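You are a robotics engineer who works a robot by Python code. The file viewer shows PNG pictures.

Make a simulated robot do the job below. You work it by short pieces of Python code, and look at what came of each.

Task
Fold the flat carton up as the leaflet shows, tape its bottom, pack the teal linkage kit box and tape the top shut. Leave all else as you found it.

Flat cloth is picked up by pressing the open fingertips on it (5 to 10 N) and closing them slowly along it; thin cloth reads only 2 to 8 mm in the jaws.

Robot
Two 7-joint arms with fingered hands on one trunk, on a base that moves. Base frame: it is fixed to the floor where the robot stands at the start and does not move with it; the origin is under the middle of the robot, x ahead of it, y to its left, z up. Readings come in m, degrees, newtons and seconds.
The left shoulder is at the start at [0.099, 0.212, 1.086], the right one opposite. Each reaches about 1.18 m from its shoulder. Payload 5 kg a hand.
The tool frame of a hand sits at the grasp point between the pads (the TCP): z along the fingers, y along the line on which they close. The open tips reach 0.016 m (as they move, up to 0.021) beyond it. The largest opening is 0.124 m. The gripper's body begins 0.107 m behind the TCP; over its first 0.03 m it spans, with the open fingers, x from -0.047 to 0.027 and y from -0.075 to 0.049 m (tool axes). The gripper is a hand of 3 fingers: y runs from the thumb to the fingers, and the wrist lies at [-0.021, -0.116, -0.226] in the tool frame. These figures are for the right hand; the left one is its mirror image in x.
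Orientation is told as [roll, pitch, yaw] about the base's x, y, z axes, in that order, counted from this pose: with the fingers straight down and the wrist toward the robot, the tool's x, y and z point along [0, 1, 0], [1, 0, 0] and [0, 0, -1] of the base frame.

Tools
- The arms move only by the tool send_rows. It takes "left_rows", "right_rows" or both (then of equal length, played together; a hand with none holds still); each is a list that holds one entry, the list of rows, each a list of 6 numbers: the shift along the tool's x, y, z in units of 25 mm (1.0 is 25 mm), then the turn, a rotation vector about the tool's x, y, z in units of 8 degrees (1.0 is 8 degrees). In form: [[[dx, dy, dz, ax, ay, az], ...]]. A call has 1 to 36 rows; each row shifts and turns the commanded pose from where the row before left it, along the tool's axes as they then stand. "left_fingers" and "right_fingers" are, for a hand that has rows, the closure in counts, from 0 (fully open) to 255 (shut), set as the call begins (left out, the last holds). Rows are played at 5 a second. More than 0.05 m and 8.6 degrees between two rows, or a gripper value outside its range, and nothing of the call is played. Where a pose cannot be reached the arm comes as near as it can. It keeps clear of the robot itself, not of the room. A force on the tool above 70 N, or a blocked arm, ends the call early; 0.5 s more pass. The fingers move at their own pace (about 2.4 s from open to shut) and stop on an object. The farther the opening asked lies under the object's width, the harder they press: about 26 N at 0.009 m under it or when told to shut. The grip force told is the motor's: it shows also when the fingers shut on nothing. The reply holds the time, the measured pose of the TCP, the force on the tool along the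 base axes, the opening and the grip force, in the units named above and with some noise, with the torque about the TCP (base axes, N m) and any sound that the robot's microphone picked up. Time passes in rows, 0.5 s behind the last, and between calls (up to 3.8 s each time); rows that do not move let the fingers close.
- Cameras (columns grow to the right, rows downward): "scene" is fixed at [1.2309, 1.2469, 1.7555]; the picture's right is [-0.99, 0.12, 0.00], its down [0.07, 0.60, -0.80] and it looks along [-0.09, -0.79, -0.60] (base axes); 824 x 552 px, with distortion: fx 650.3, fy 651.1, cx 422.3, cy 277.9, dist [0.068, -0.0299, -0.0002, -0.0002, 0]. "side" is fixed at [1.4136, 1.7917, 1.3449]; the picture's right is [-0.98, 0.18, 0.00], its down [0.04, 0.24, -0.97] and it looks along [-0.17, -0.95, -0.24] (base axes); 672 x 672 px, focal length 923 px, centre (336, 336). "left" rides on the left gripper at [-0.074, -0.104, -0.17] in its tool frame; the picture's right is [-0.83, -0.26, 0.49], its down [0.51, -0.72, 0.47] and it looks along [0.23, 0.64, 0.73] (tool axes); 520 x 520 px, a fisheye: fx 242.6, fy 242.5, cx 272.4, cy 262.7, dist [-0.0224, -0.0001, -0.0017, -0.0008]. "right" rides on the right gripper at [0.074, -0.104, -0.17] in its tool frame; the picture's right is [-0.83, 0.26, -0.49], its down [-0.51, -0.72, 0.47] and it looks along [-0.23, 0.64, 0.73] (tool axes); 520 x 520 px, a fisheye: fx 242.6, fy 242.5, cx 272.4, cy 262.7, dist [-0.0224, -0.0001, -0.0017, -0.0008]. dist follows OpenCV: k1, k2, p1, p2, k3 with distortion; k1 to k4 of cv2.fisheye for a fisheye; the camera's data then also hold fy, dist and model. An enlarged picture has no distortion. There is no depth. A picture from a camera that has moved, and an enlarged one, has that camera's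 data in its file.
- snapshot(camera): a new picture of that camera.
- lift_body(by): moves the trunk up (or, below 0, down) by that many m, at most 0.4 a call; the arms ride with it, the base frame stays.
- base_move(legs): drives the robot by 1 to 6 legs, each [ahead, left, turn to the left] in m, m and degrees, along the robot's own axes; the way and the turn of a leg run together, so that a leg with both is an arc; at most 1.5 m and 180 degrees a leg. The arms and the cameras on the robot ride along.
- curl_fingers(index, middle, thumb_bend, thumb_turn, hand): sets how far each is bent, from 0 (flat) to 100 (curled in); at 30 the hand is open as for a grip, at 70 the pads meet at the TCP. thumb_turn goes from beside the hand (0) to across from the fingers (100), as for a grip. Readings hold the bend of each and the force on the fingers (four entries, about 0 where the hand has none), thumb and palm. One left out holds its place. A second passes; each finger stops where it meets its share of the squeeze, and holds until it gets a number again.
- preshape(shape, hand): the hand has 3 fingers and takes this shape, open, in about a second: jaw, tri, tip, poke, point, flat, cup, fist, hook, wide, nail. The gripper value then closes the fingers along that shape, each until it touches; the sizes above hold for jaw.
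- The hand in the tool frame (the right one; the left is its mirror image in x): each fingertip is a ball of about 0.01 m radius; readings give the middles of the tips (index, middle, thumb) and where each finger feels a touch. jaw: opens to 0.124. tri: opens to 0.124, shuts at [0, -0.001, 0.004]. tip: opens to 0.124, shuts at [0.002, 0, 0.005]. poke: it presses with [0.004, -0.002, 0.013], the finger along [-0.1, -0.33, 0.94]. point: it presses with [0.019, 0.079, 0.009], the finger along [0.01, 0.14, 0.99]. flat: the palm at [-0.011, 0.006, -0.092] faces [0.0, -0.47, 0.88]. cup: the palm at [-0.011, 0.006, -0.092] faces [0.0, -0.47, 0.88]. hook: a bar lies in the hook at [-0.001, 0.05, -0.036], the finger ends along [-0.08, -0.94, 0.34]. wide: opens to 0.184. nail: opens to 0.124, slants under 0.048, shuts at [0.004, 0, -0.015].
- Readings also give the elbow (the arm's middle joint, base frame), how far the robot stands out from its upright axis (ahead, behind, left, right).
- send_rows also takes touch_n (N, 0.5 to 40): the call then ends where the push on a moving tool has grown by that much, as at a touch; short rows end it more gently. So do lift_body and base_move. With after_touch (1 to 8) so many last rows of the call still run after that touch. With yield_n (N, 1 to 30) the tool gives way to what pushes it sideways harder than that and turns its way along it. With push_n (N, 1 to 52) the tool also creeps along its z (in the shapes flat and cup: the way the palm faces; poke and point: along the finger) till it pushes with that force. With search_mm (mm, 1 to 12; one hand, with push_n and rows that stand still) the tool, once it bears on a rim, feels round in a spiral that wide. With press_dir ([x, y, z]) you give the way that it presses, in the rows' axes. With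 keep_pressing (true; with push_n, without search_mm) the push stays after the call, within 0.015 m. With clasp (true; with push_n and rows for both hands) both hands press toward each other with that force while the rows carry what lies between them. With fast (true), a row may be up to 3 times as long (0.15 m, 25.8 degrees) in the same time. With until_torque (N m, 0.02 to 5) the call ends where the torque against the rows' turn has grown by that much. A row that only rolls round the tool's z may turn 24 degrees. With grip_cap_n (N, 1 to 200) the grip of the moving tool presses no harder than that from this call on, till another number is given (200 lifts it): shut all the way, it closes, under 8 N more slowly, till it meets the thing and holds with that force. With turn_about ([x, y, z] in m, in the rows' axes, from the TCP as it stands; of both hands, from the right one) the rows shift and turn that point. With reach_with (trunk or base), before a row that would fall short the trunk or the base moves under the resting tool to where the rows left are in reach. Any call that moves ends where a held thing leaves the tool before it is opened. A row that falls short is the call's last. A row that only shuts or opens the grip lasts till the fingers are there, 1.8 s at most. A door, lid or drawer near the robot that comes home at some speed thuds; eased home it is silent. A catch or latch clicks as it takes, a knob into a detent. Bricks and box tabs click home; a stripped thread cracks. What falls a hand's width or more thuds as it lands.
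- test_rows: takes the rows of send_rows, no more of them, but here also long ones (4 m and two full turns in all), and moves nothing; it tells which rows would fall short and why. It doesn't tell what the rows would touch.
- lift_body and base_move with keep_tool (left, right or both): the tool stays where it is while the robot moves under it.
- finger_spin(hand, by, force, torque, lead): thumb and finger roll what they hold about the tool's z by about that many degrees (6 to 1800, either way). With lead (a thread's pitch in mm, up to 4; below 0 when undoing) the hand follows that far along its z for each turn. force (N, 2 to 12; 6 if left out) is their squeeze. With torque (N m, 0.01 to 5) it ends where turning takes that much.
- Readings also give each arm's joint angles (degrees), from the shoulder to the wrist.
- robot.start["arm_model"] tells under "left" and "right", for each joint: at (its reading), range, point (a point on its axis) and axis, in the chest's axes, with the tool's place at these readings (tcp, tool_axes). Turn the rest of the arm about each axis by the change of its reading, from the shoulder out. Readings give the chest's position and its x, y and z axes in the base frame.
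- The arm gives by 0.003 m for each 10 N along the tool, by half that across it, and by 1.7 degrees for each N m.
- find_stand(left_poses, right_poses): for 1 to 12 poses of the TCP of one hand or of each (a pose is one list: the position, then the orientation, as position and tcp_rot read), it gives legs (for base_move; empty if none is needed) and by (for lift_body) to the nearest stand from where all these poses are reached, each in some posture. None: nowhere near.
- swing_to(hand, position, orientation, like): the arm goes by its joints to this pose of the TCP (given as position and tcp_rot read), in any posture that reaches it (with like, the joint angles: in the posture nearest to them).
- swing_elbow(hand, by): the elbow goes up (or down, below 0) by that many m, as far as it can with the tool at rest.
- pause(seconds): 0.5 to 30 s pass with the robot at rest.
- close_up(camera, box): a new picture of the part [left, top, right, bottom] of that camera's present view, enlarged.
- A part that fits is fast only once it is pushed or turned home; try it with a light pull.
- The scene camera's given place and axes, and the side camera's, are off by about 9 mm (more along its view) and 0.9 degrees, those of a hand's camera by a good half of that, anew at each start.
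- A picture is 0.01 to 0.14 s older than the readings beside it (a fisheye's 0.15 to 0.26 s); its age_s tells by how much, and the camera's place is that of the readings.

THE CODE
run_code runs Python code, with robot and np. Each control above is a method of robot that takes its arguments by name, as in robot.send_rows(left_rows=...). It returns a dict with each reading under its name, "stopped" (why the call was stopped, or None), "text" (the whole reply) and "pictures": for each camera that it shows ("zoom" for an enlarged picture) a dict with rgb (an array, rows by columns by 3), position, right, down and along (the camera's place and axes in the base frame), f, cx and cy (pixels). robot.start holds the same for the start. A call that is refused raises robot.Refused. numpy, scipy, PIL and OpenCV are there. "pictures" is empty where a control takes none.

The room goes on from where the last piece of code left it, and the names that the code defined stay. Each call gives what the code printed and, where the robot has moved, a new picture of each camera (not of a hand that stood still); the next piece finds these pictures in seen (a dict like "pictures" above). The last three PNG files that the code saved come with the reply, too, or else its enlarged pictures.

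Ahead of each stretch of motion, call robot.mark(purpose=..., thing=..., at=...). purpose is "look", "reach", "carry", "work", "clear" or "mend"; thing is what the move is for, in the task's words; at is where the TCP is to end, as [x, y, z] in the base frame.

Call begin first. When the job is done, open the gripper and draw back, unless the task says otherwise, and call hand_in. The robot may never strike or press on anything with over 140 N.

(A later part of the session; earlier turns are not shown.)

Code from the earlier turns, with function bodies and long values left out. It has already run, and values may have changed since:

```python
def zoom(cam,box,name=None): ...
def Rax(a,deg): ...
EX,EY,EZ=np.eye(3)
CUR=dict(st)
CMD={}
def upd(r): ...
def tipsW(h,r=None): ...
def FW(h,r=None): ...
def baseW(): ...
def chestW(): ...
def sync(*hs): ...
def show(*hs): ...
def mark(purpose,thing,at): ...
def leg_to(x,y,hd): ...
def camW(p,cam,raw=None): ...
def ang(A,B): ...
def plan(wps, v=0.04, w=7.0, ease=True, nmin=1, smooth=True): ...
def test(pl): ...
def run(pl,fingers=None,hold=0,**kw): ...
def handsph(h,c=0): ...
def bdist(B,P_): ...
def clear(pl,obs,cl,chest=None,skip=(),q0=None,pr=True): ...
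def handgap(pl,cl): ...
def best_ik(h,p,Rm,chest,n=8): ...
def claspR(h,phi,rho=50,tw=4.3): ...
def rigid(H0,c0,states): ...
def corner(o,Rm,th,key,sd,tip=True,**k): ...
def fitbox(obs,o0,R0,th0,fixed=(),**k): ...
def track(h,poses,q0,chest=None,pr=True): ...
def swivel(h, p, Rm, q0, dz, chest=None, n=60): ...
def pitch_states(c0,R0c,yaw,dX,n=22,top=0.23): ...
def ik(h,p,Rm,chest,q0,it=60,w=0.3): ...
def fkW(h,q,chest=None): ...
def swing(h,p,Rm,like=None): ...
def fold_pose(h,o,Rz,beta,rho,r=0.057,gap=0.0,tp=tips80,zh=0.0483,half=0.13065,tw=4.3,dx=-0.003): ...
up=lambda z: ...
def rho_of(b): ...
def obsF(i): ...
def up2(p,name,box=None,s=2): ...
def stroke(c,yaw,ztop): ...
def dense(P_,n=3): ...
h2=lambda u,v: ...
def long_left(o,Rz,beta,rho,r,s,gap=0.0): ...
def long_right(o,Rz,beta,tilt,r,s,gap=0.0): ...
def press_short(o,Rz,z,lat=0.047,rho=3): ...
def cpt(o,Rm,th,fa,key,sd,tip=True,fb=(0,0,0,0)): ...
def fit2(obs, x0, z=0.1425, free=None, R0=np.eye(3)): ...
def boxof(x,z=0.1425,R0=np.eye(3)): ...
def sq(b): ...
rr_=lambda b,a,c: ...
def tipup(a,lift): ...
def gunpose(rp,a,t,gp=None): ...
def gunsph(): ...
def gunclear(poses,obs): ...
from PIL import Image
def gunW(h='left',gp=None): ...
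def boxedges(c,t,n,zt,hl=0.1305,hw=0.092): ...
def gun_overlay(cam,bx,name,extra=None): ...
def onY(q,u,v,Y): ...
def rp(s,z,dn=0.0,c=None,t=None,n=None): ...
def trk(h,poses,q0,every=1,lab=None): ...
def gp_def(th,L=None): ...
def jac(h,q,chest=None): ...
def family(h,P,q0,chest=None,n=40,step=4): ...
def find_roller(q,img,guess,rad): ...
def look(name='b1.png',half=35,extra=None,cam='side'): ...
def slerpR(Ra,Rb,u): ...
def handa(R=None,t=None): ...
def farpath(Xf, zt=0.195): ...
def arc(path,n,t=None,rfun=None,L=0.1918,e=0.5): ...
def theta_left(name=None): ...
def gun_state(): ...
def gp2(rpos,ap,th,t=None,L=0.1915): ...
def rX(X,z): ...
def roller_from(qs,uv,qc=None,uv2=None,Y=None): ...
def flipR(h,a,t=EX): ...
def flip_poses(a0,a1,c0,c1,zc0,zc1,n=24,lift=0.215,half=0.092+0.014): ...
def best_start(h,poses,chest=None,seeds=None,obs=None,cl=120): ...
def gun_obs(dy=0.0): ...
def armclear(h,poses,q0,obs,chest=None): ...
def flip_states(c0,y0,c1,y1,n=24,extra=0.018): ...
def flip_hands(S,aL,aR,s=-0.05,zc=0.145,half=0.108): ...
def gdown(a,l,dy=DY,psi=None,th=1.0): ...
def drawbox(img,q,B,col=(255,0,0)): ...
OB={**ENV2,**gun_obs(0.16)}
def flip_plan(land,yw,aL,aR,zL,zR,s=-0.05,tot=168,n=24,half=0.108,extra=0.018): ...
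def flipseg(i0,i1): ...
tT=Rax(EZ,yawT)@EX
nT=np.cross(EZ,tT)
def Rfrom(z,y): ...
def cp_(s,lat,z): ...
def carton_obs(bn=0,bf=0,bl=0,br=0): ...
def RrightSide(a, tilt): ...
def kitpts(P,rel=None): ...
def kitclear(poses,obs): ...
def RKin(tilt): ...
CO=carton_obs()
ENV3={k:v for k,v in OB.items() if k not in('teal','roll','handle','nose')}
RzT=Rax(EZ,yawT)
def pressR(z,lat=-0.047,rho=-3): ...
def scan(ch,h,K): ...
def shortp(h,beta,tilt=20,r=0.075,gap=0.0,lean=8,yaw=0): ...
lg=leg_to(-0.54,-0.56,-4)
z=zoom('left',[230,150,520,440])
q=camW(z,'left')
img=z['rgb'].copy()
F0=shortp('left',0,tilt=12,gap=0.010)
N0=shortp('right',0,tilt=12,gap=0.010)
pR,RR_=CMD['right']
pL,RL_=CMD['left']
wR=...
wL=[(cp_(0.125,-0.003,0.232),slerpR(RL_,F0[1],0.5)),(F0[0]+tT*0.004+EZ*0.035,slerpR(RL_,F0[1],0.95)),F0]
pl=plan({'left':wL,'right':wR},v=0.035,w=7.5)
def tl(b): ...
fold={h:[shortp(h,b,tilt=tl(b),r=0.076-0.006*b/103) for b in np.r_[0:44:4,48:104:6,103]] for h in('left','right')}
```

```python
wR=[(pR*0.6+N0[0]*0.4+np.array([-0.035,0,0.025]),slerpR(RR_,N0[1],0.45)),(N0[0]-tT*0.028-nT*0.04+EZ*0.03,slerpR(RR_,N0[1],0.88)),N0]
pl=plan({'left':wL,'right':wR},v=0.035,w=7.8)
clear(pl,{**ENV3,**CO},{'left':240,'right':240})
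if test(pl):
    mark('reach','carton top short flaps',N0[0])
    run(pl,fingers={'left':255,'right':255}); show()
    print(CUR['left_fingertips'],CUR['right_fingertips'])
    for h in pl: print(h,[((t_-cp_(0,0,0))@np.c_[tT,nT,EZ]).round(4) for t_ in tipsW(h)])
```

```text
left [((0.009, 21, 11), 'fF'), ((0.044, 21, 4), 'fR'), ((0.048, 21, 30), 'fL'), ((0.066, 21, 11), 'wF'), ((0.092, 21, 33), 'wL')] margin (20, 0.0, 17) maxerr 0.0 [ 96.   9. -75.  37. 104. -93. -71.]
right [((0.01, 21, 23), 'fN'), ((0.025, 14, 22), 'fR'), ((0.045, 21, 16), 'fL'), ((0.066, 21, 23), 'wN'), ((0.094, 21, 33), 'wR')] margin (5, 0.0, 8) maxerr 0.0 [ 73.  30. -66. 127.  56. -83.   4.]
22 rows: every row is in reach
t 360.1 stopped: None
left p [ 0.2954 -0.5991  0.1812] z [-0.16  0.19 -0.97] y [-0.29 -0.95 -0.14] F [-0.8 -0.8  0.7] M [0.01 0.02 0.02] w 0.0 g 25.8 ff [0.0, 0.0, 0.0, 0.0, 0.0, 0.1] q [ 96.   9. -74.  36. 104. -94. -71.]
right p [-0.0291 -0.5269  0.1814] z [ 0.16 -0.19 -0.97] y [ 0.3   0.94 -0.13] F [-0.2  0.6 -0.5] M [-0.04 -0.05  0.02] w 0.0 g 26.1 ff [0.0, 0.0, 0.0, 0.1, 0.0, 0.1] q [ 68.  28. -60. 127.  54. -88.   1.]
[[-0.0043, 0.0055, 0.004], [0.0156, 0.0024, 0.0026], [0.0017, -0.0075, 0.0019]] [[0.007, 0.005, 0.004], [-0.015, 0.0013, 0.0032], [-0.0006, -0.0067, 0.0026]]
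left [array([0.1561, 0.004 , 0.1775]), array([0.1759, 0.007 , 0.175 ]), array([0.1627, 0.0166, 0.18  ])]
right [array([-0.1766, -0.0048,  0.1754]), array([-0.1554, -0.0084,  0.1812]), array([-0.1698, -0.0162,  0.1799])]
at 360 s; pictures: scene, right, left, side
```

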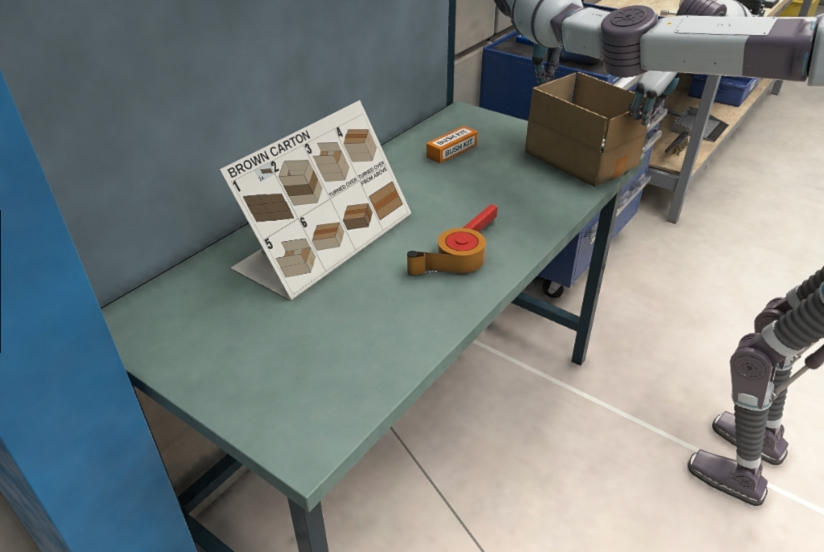

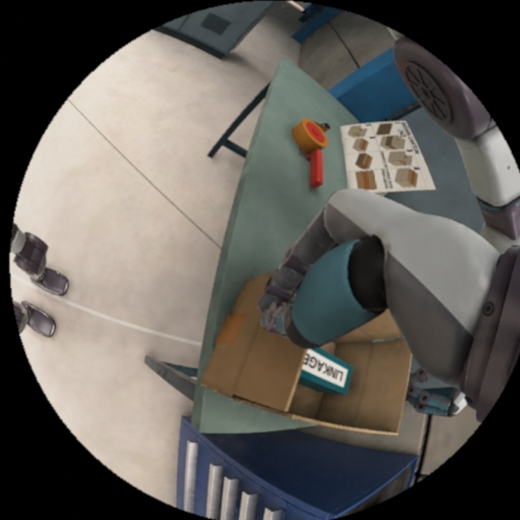

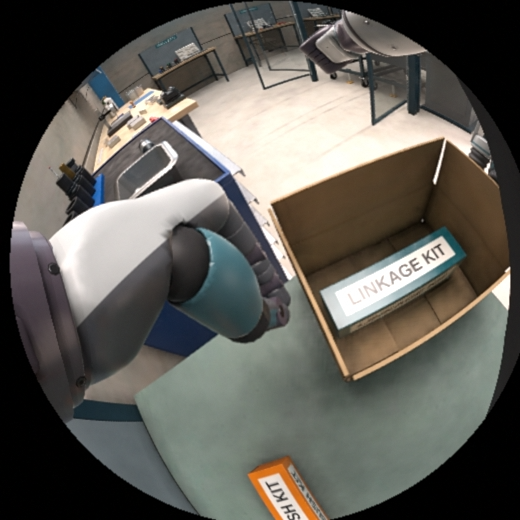

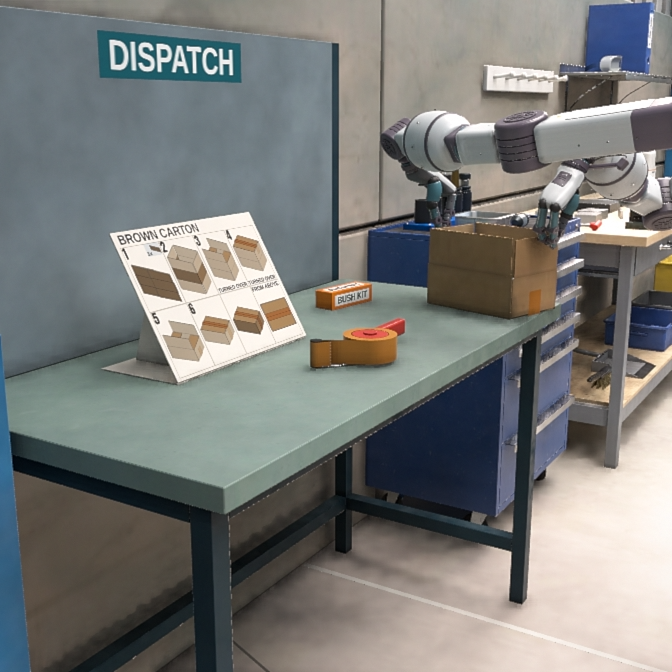

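```python
TIP255={h:np.array(CUR[h+'_fingertips']) for h in('left','right')}
def sp(h,b): 
    p,R=shortp(h,b,tilt=tl(b),r=0.076-0.006*b/103); return p-(EZ*0.002 if h=='right' else 0),R
f1={h:[shortp(h,0,tilt=12,gap=0.005)]+[sp(h,b) for b in np.r_[0:49:4]] for h in('left','right')}
mark('work','carton top short flaps',sp('right',103)[0])
run(f1); show()
z=zoom('side',[400,150,600,350]); q=camW(z,'side'); img=z['rgb'].copy()
for k in('fN','fF','fL','wL'): drawbox(img,q,carton_obs(48,48)[k])
Image.fromarray(img).save('a1.png')
```

```text
t 363.1 stopped: None
left p [ 0.2253 -0.5849  0.1628] z [-0.25  0.22 -0.94] y [-0.31 -0.94 -0.13] F [ 3.9 -1.1  2.5] M [ 0.01 -0.02  0.03] w 0.0 g 26.3 ff [0.1, 0.0, 0.1, 0.0, 0.0, 0.1] q [ 91.  17. -74.  54. 106. -94. -60.]
right p [ 0.0411 -0.5376  0.1573] z [ 0.26 -0.22 -0.94] y [ 0.31  0.94 -0.13] F [-2.9  0.5  1.1] M [-0.03 -0.05 -0.02] w 0.0 g 25.7 ff [0.1, 0.1, 0.0, 0.0, 0.0, 0.0] q [ 68.  28. -61. 120.  48. -82.  -7.]
at 363 s; pictures: scene, right, left, side, a1.png
```

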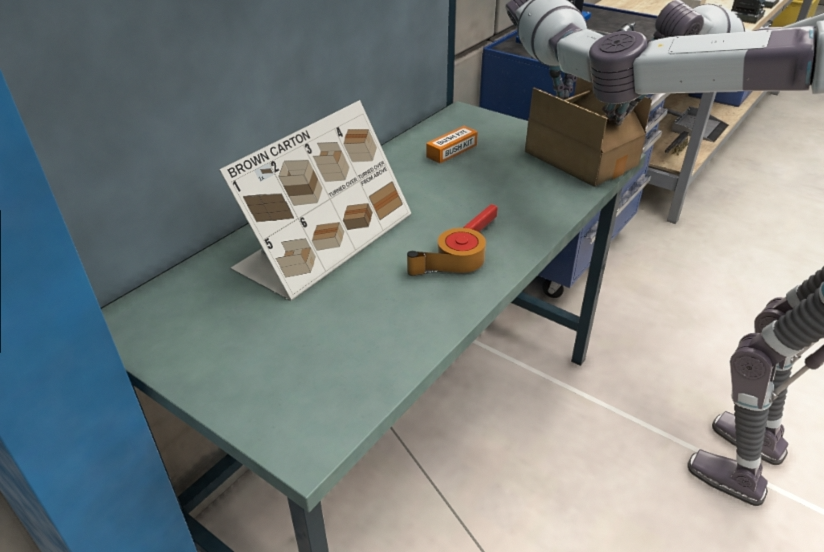

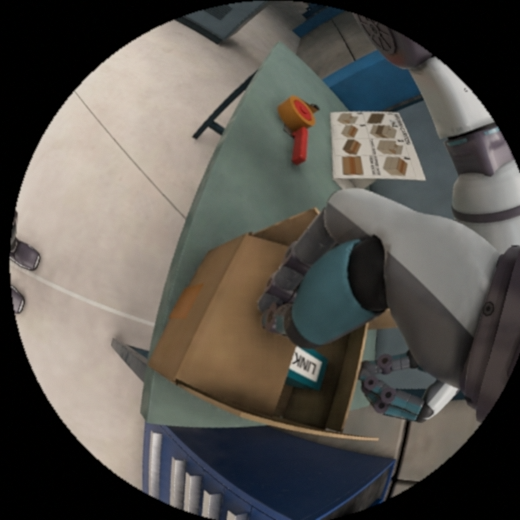

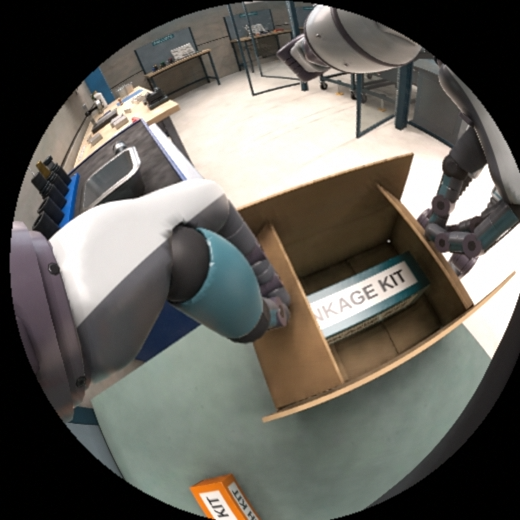

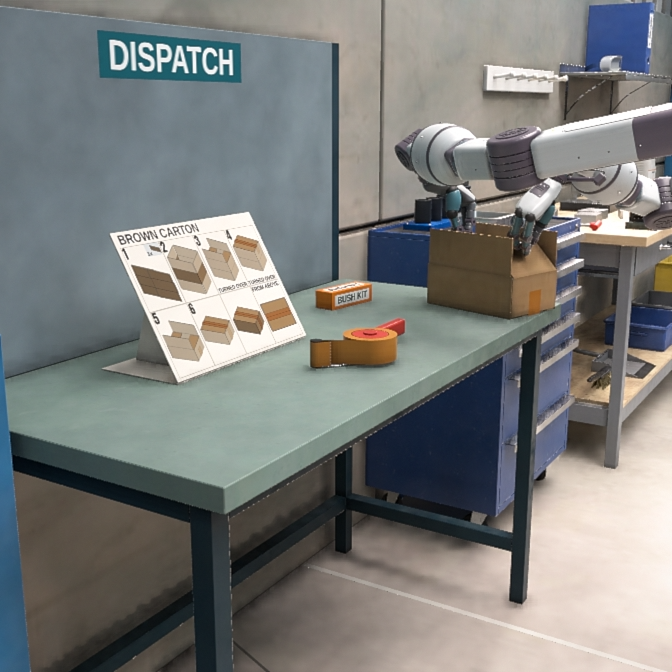

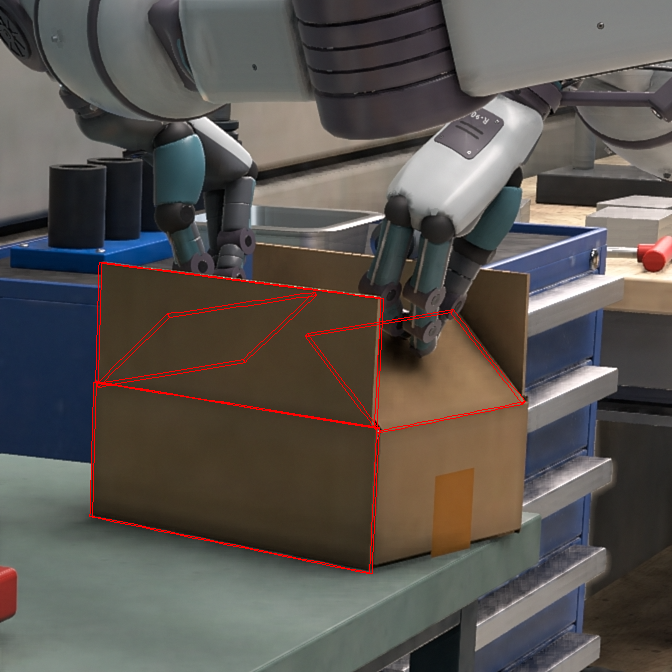

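```python
def sp2(h,b,tilt,r):
    p,R=shortp(h,b,tilt=tilt,r=r); sg=1 if h=='right' else -1; inw=sg*tT; bb=np.radians(b); nn=-inw*np.cos(bb)+EZ*np.sin(bb)
    d=((p+TIP255[h]@R.T-cp_(-sg*0.1307,0,0.1011))@nn).min()
    return p+nn*(0.0118-d),R
bs=np.r_[52:100:6,100,103]
f2={h:[sp2(h,b,np.interp(b,[48,103],[18.4,14]),np.interp(b,[48,103],[0.073,0.075])) for b in bs] for h in('left','right')}
print(handgap(f2,{'left':255,'right':255}))
clear(f2,CO,{'left':255,'right':255},skip=('fN','fF'))
for h in f2: print(armclear(h,f2[h],CUR[h+'_joint angles'],{**ENV3,**CO})[0])
# arm-to-arm
def armsph(h,q,chest=None):
    pts=fkW(h,q,chest or chestW())[2]; el,wr=pts[3],pts[5]
    S=[(el,0.075),(wr,0.058)]+[(el+(wr-el)*f,r_) for f,r_ in ((0.25,0.05),(0.5,0.06),(0.65,0.075),(0.8,0.06))]
    return np.array([np.r_[a,b] for a,b in S])
def fullgap(pl,cl,chest=None,q0=None):
    Q={h:track(h,pl[h],(q0 or {}).get(h,CUR[h+'_joint angles']),chest=chest,pr=False) for h in pl}; g=[]
    for i in range(len(pl['left'])):
        S={}
        for h in pl:
            A=handsph(h,cl[h]); p,R=pl[h][i]; S[h]=np.vstack([np.c_[p+A[:,:3]@R.T,A[:,3]],armsph(h,Q[h][i],chest)])
        D=np.linalg.norm(S['left'][:,None,:3]-S['right'][None,:,:3],axis=-1)-S['left'][:,3:]-S['right'][:,3][None]
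        g.append((round(float(D.min()),3),i,*[int(x) for x in np.unravel_index(D.argmin(),D.shape)]))
    return min(g)
g=fullgap(f2,{'left':255,'right':255}); print(g)
if g[0]>0.03 and test(f2):
    run(f2); show()
```

```text
(0.079, 9)
left [((0.021, 0, 16), 'fR'), ((0.022, 4, 27), 'fL'), ((0.039, 9, 16), 'wR'), ((0.042, 9, 20), 'wF'), ((0.046, 9, 30), 'wL')] margin (21, 0.0, 0) maxerr 0.0 [ 87.  23. -75.  65. 103. -86. -58.]
right [((0.017, 0, 4), 'fL'), ((0.026, 3, 27), 'fR'), ((0.038, 3, 11), 'wN'), ((0.038, 9, 4), 'wL'), ((0.05, 9, 30), 'wR')] margin (24, 0.0, 0) maxerr 0.0 [ 68.  29. -64. 112.  52. -76. -11.]
[('fL', (0.082, 9, 4)), ('fF', (0.087, 9, 1)), ('fN', (0.128, 9, 3))]
[('fR', (0.087, 9, 5)), ('fN', (0.092, 9, 5)), ('wR', (0.168, 9, 4))]
(0.079, 9, 11, 23)
10 rows: every row is in reach
t 365.6 stopped: None
left p [ 0.196 -0.577  0.11 ] z [-0.19  0.2  -0.96] y [-0.3  -0.94 -0.13] F [ 0.1 -0.2  3.7] M [ 0.02 -0.09 -0.01] w 0.0 g 26.4 ff [0.0, 0.1, 0.0, 0.0, 0.0, 0.0] q [ 87.  22. -75.  66. 103. -87. -58.]
right p [ 0.0726 -0.5464  0.1091] z [ 0.19 -0.2  -0.96] y [ 0.3   0.94 -0.13] F [-1.1 -0.6  3.1] M [ 0.    0.01 -0.02] w 0.0 g 26.0 ff [0.0, 0.0, 0.0, 0.1, 0.0, 0.0] q [ 66.  28. -61. 112.  52. -78. -12.]
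at 366 s; pictures: scene, right, left, side
```

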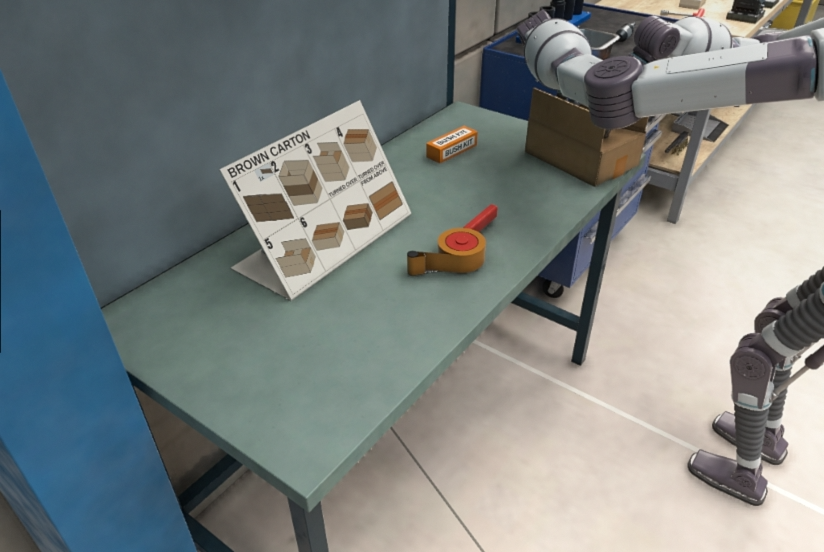

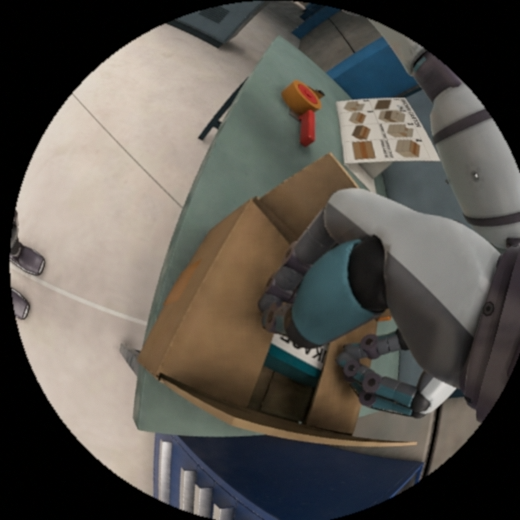

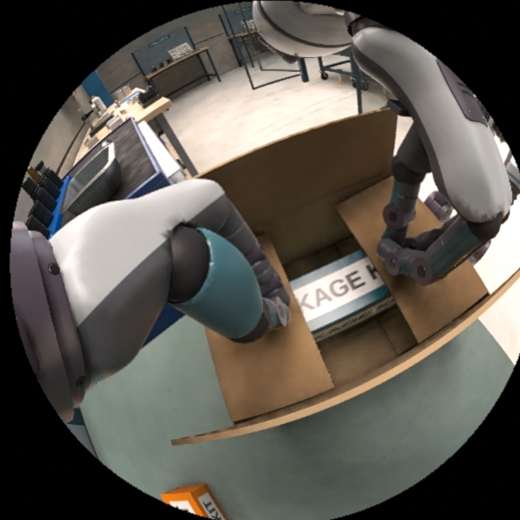

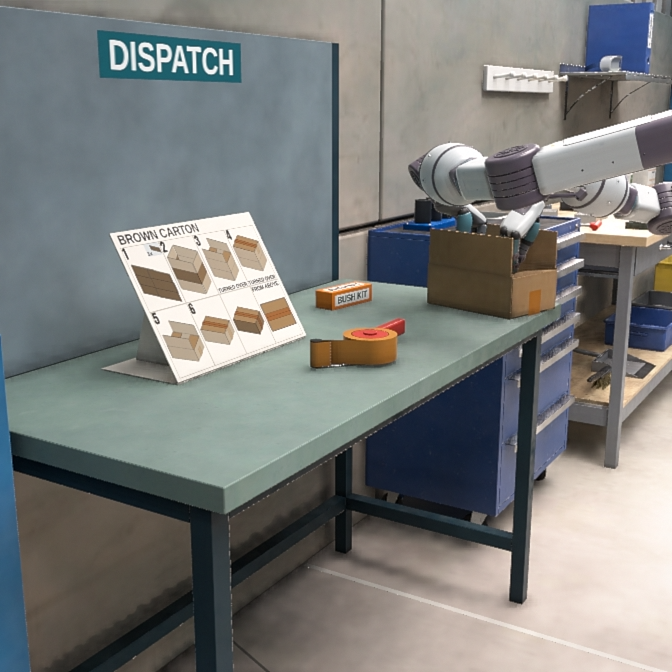

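```python
T175=np.array([[-0.008,0.038,0.005],[0.0155,0.0385,0.005],[0,-0.039,0.004]])
def longL(beta,r=0.075,s=-0.035,gap=0.0,rho=55):
    hinge=cp_(s,0.0905,0.1041); b=np.radians(beta); u=EZ*np.cos(b)-nT*np.sin(b); n=nT*np.cos(b)+EZ*np.sin(b)
    Rm=RzT@claspR('left',0,rho,5.9); tt=T175@Rm.T
    return hinge+u*(r-(tt[[0,2]]@u).mean())+n*(0.012+gap-(tt@n).min()),Rm
def clear_t(pl,obs,clf,pr=True):
    for h in pl:
        best={}
        for i,(p,Rm) in enumerate(pl[h]):
            S_=handsph(h,clf[h](i)); P_=p+S_[:,:3]@Rm.T
            for k,B in (obs(i) if callable(obs) else obs).items():
                d=bdist(B,P_)-S_[:,3]; j=int(d.argmin())
                if k not in best or d[j]<best[k][0]: best[k]=(round(float(d[j]),3),i,j)
        print(h,sorted([(v,k) for k,v in best.items()])[:5])
L0=longL(0,gap=0.010); PR=pressR(0.178,lat=-0.045)
pR,RR_=CMD['right']; pL,RL_=CMD['left']
wR=[(cp_(-0.072,-0.008,0.165),slerpR(RR_,PR[1],0.12)),(cp_(-0.055,-0.02,0.205),slerpR(RR_,PR[1],0.4)),(cp_(-0.02,-0.04,0.205),slerpR(RR_,PR[1],0.8)),PR]
wL=[(cp_(0.068,0.008,0.17),slerpR(RL_,L0[1],0.08)),(cp_(0.055,0.045,0.232),slerpR(RL_,L0[1],0.35)),(cp_(0.0,0.115,0.232),slerpR(RL_,L0[1],0.78)),L0]
pl=plan({'left':wL,'right':wR},v=0.03,w=7.8); print(len(pl['left']))
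C55=carton_obs(55,55)
clear_t(pl,{k:v for k,v in C55.items() if k not in('fN','fF')},{'left':lambda i:max(140,255-i*25),'right':lambda i:max(0,255-i*21)})
clear_t({h:pl[h][4:] for h in pl},{k:v for k,v in C55.items() if k in('fN','fF')},{'left':lambda i:140,'right':lambda i:max(0,255-(i+4)*21)})
print(fullgap(pl,{'left':140,'right':60}))
for h in pl: track(h,pl[h],CUR[h+'_joint angles']); print(armclear(h,pl[h],CUR[h+'_joint angles'],{**OB,**C55})[0])
test(pl)
fl={'left':[longL(b) for b in range(0,91,6)]}; fl['right']=[pressR(0.099,lat=-0.045)]*len(fl['left'])
q0={h:track(h,pl[h],CUR[h+'_joint angles'],pr=False)[-1] for h in pl}
print(fullgap(fl,{'left':140,'right':0},q0=q0)); track('left',fl['left'],q0['left'])
clear_t(fl,lambda i:carton_obs(104,104,i*6,0),{'left':lambda i:140,'right':lambda i:0})
print(armclear('left',fl['left'],q0['left'],OB)[0]); clear({'left':fl['left']},{k:v for k,v in OB.items() if k!='teal'},{'left':140},q0=q0)
```

```text
17
left [((0.008, 15, 11), 'fL'), ((0.022, 1, 4), 'fR'), ((0.042, 0, 20), 'wF'), ((0.049, 0, 18), 'wR'), ((0.051, 0, 30), 'wL')]
right [((0.015, 10, 33), 'fR'), ((0.018, 0, 4), 'fL'), ((0.043, 0, 8), 'wN'), ((0.047, 0, 6), 'wL'), ((0.054, 0, 30), 'wR')]
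left [((0.028, 12, 33), 'fN'), ((0.043, 0, 33), 'fF')]
right [((0.013, 12, 23), 'fF'), ((0.015, 12, 33), 'fN')]
(0.031, 8, 11, 19)
left end [ 68.  65. -66. 107. 104. -30.  34.] max step 8 min|q6| 30 max err 0.000 margins [ 81.  46.  73.  37.  48.  27. 115.]
[('fL', (0.091, 0, 4)), ('fF', (0.136, 0, 5)), ('fN', (0.137, 0, 4))]
right end [  63.   23.  -52.  115.   21. -107.   68.] max step 7 min|q6| 78 max err 0.000 margins [102.  46.  86.  24. 113.   8. 104.]
[('fR', (0.094, 0, 5)), ('fN', (0.144, 0, 5)), ('wR', (0.173, 0, 4))]
17 rows: every row is in reach
(0.039, 15, 33, 30)
left end [ 67.  58. -71. 111.  80. -25.  56.] max step 2 min|q6| 25 max err 0.000 margins [101.  81.  76.  33.  63.  86. 116.]
left [((-0.001, 0, 11), 'fL'), ((0.03, 15, 18), 'wL'), ((0.035, 15, 33), 'fN'), ((0.041, 15, 20), 'fF'), ((0.052, 15, 30), 'wN')]
right [((-0.004, 15, 23), 'fF'), ((-0.002, 15, 33), 'fN'), ((0.009, 0, 13), 'fR'), ((0.017, 0, 22), 'wR'), ((0.026, 15, 10), 'fL')]
[('table', (0.202, 15, 1)), ('handle', (0.229, 0, 1)), ('roll', (0.239, 0, 4))]
left [((0.105, 15, 23), 'table'), ((0.222, 15, 43), 'handle'), ((0.225, 0, 43), 'roll'), ((0.25, 15, 16), 'bush'), ((0.298, 0, 43), 'nose')] margin (33, 0.0, 6) maxerr 0.0 [ 66.  58. -70. 111.  80. -25.  55.]
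at 366 s; pictures: scene, side
```

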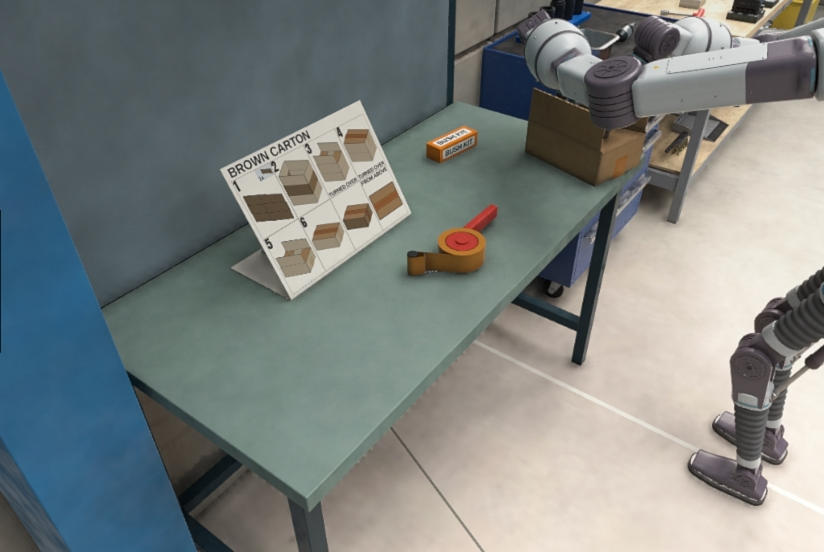

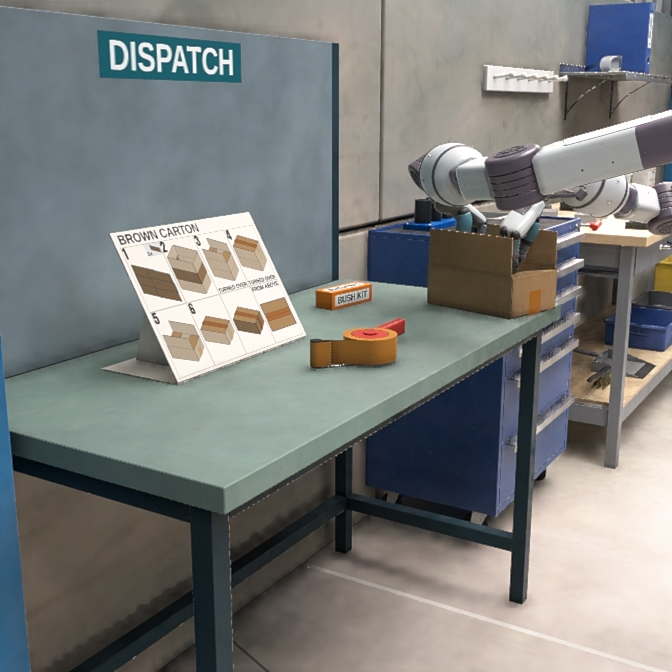

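```python
mark('reach','carton top long flap',L0[0])
run(pl,fingers={'left':175,'right':0}); show()
print(CUR['left_fingertips'],CUR['right_fingertips'])
def cc(P): return ((np.array(P)-cp_(0,0,0))@np.c_[tT,nT,EZ]).round(4)
for h in pl: print(h,cc(tipsW(h)))
z=zoom('right',[130,200,430,500]); q=camW(z,'right'); img=z['rgb'].copy()
for k in('fN','fF','fL','fR'): drawbox(img,q,carton_obs(55,55)[k])
Image.fromarray(img).resize((900,900)).save('a1.png')
z=zoom('side',[400,150,600,350]); q=camW(z,'side'); img=z['rgb'].copy()
for k in('fN','fF','fL','wL'): drawbox(img,q,carton_obs(55,55)[k])
Image.fromarray(img).save('a2.png')
```

```text
t 369.4 stopped: None
left p [ 0.1343 -0.4413  0.179 ] z [-0.22 -0.79 -0.57] y [ 0.97 -0.21 -0.08] F [-0.4 -0.   0.5] M [ 0.03 -0.02  0.02] w 0.0581 g 0.1 ff [0.0, 0.1, 0.1, 0.0, 0.0, 0.0] q [ 70.  66. -68. 108. 104. -28.  34.]
right p [ 0.1255 -0.6074  0.1799] z [ 0.01  0.05 -1.  ] y [ 0.96 -0.27 -0.01] F [ 0.1  0.3 -0.1] M [ 0.   -0.05  0.03] w 0.1157 g 0.1 ff [0.1, 0.0, 0.0, 0.0, 0.0, 0.1] q [  61.   21.  -49.  115.   18. -108.   64.]
[[-0.0086, 0.038, 0.0046], [0.0159, 0.0392, 0.0048], [0.0003, -0.0402, 0.0038]] [[0.0076, 0.0722, 0.0036], [-0.0164, 0.0723, 0.0047], [-0.001, -0.0724, 0.0019]]
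left [[ 0.0022  0.111   0.1804]
 [ 0.001   0.1249  0.1602]
 [-0.0765  0.112   0.1797]]
right [[ 0.072  -0.037   0.1763]
 [ 0.0722 -0.0609  0.1739]
 [-0.0725 -0.046   0.1783]]
at 370 s; pictures: scene, right, left, side, a1.png, a2.png
```

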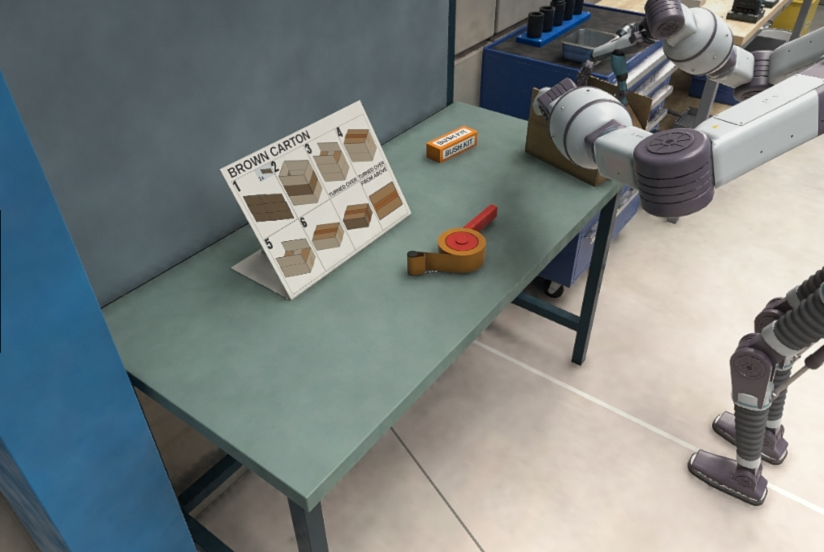

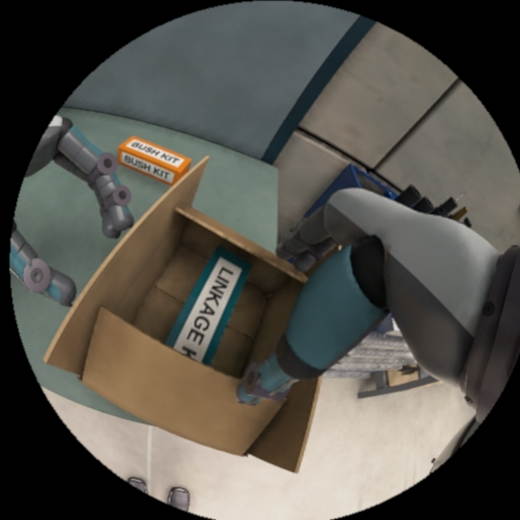

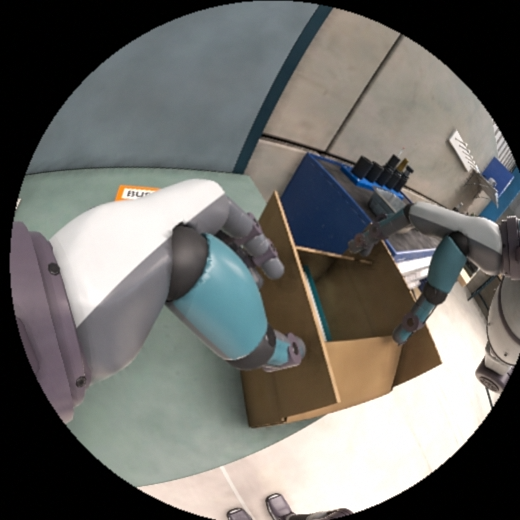

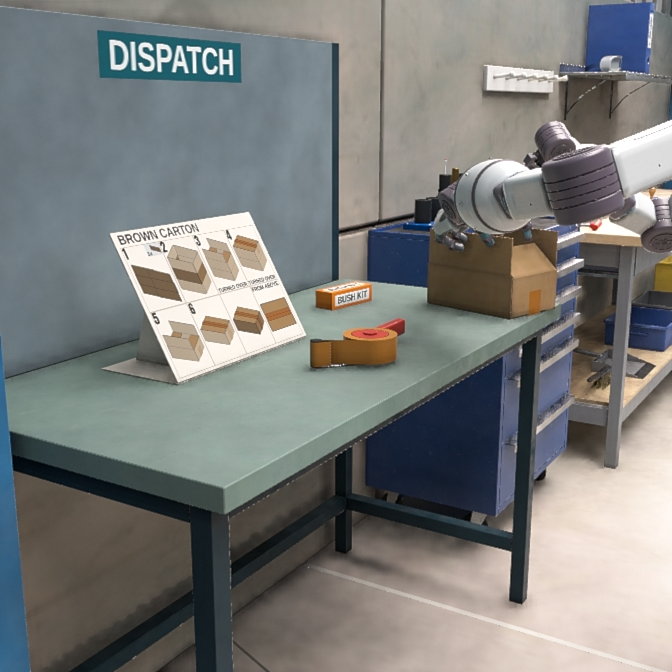

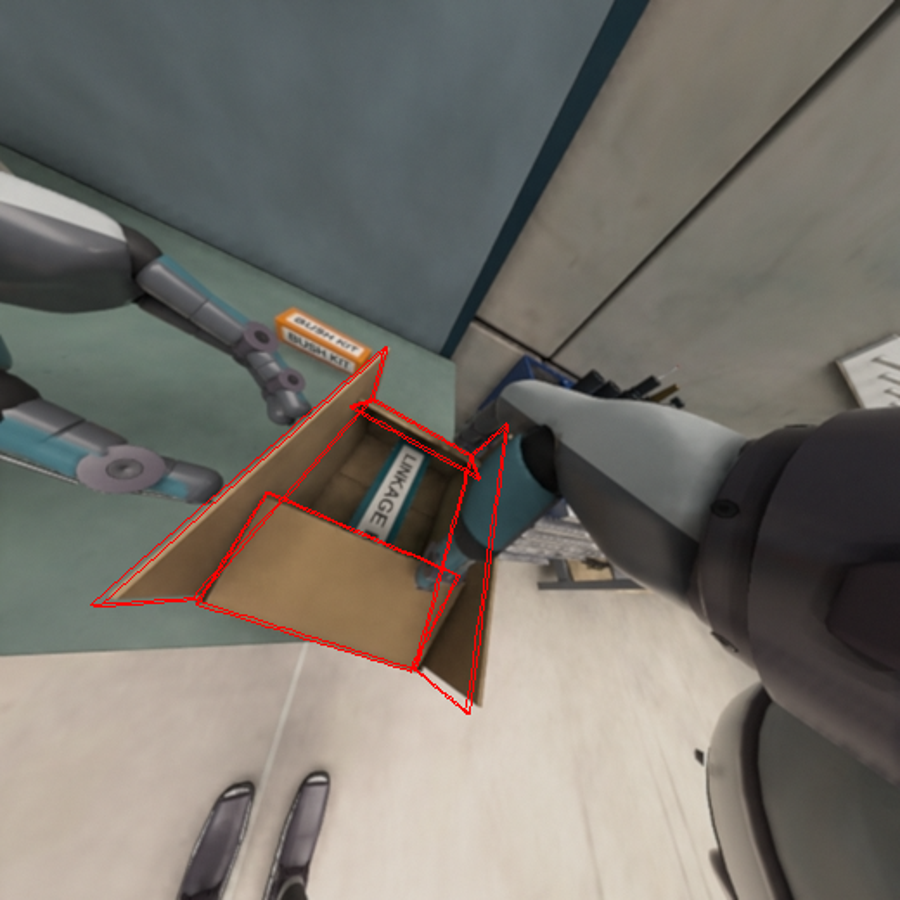

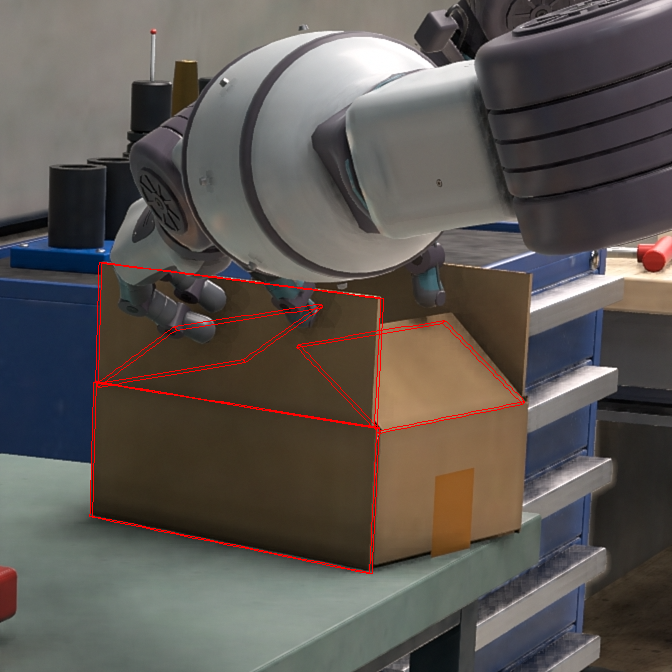

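```python
mark('work','carton top short flaps',pressR(0.098,lat=-0.045)[0])
pl=plan({'right':[pressR(0.106,lat=-0.045)]},v=0.012)
run(pl); show('right')
if not CUR['stopped'] and FW('right')[2]<12:
    run(plan({'right':[pressR(0.090,lat=-0.045)]},v=0.002,ease=False),touch_n=12); show('right'); print(CMD['right'][0], cc(tipsW('right')))
```

```text
t 372.6 stopped: None
right p [ 0.1238 -0.6073  0.1087] z [ 0.01  0.05 -1.  ] y [ 0.96 -0.27  0.  ] F [-1.2 -0.1  6.8] M [-0.07  0.    0.09] w 0.1126 g 0.0 ff [0.0, 3.5, 0.0, 0.0, 3.3, 0.0] q [  56.   22.  -51.  113.   14. -101.   66.]
STOPPED stopped in row 8 (right hand): the force on the tool changed by as much as was asked; the commanded pose now lies on the row's line, as far along as the tool got
t 375.0 stopped: stopped in row 8 (right hand): the force on the tool changed by as much as was asked; the commanded pose now lies on the row's line, as far along as the tool got
right p [ 0.128  -0.6071  0.1026] z [ 0.03  0.04 -1.  ] y [ 0.96 -0.27  0.02] F [0.7 0.3 5.8] M [-0.1  -0.04  0.01] w 0.1117 g 0.0 ff [0.1, 3.0, 0.1, 0.0, 2.5, 0.0] q [  56.   22.  -52.  113.   13. -100.   66.]
[ 0.128  -0.6071  0.1026] [[ 0.0745 -0.0362  0.1006]
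 [ 0.0734 -0.0601  0.0987]
 [-0.0659 -0.0432  0.0997]]
at 375 s; pictures: scene, right, side
```

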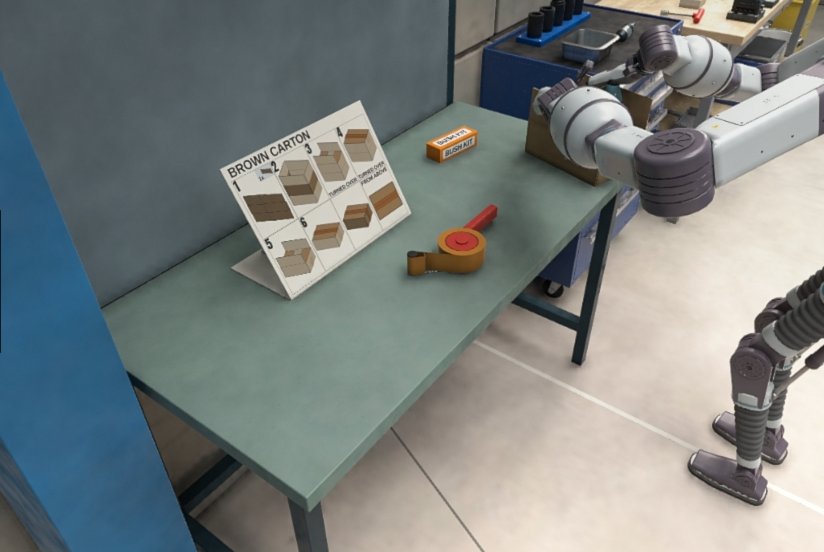

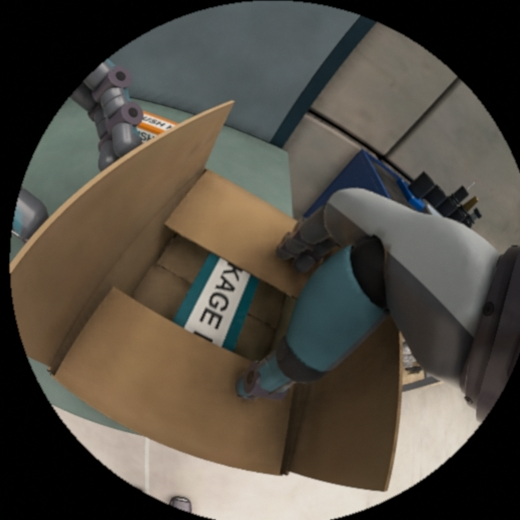

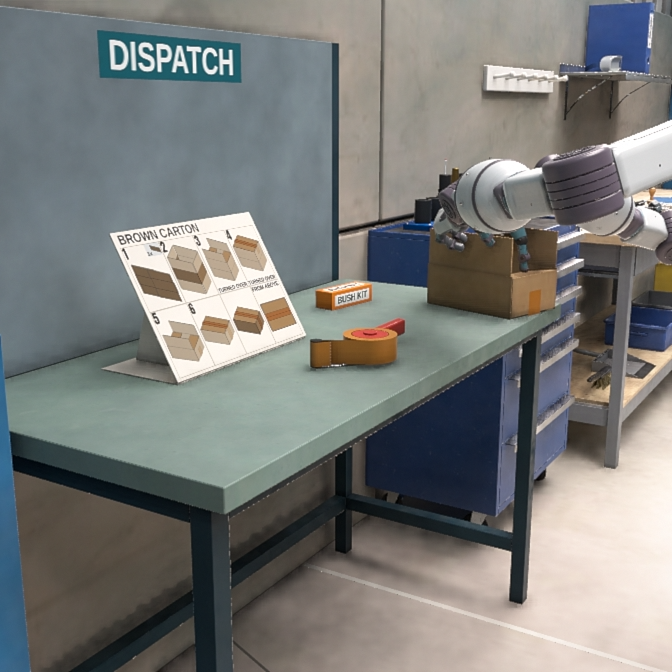

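```python
T175=np.array(CUR['left_fingertips'])
PRp=pressR(0.091,lat=-0.045)
pl=plan({'left':[longL(0,gap=0.001)],'right':[PRp]},v=0.004,ease=False)
mark('work','carton top long flap',longL(88)[0])
run(pl,hold=1); show()
```

```text
t 377.4 stopped: None
left p [ 0.1323 -0.4494  0.1787] z [-0.22 -0.79 -0.57] y [ 0.97 -0.21 -0.08] F [-0.3  1.4 -0.4] M [-0.03  0.   -0.09] w 0.0581 g 0.1 ff [0.3, 0.0, 0.1, 0.1, 0.8, 0.0] q [ 70.  65. -69. 108. 103. -28.  35.]
right p [ 0.1243 -0.6066  0.1007] z [ 0.04  0.04 -1.  ] y [ 0.96 -0.28  0.03] F [ 0.7  0.4 25.6] M [-0.71 -1.06 -0.13] w 0.1127 g 0.1 ff [0.1, 20.4, 0.1, 0.1, 5.4, 0.0] q [  55.   22.  -52.  113.   12. -100.   66.]
at 378 s; pictures: scene, left, side
```

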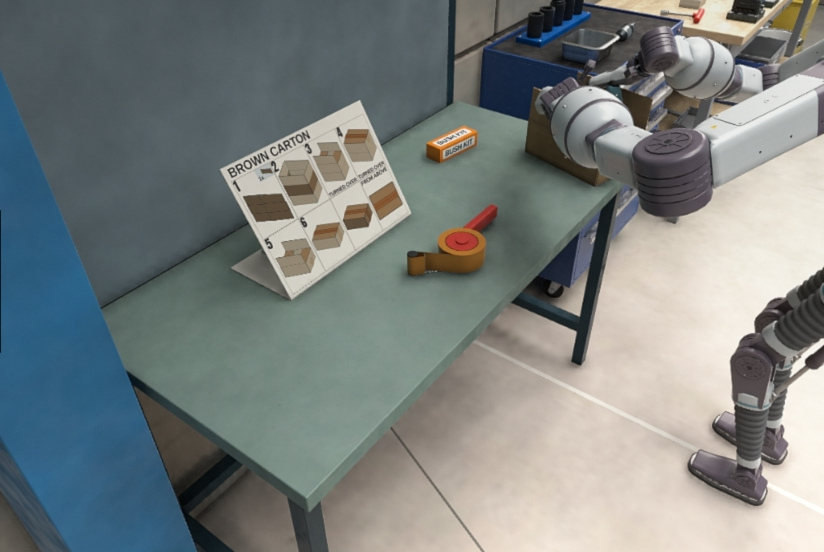

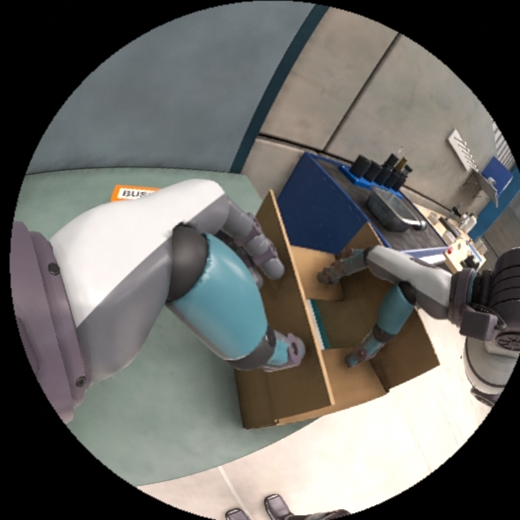

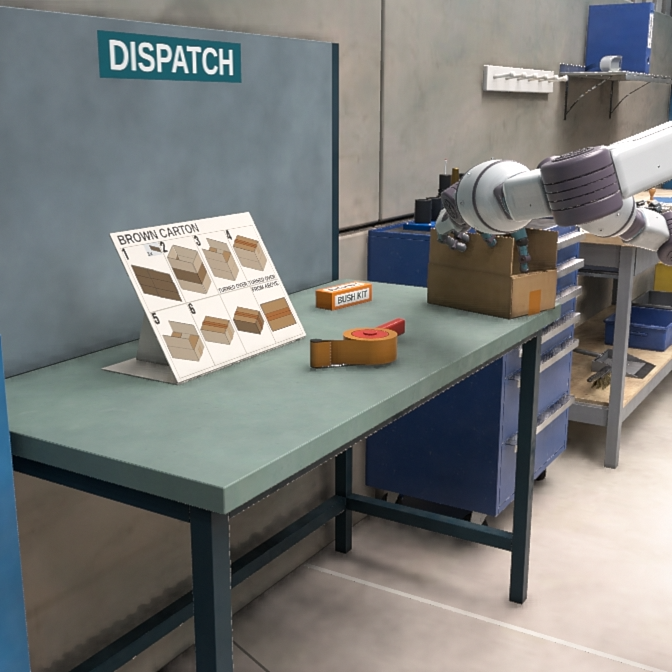

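```python
PRp=(pressR(0.092,lat=-0.045)[0],Rax(nT,-2)@pressR(0.092)[1])
bs=[2,5,9,13,17,21,25,29,33,38,43,48]
pl={'left':[longL(b) for b in bs],'right':[PRp]*len(bs)}
run(pl); show()
z=zoom('side',[400,150,600,350]); q=camW(z,'side'); img=z['rgb'].copy()
for k in('fL','wL','wN'): drawbox(img,q,carton_obs(103,103,48)[k])
Image.fromarray(img).save('a2.png')
```

```text
t 382.4 stopped: None
left p [ 0.12   -0.5018  0.1698] z [-0.21 -0.79 -0.58] y [ 0.98 -0.2  -0.07] F [3.4 6.2 3. ] M [ 0.25 -0.21  0.32] w 0.0584 g 0.0 ff [0.1, 8.2, 0.0, 0.0, 0.0, 0.0] q [ 72.  62. -73. 111.  87. -25.  51.]
right p [ 0.1236 -0.6075  0.1018] z [ 0.04  0.05 -1.  ] y [ 0.96 -0.28  0.02] F [ 1.  -0.5 22.1] M [-0.19 -0.02 -0.27] w 0.1124 g 0.2 ff [0.1, 11.9, 0.0, 0.0, 11.2, 0.0] q [  55.   22.  -52.  113.   12. -100.   66.]
at 383 s; pictures: scene, left, side, a2.png
```

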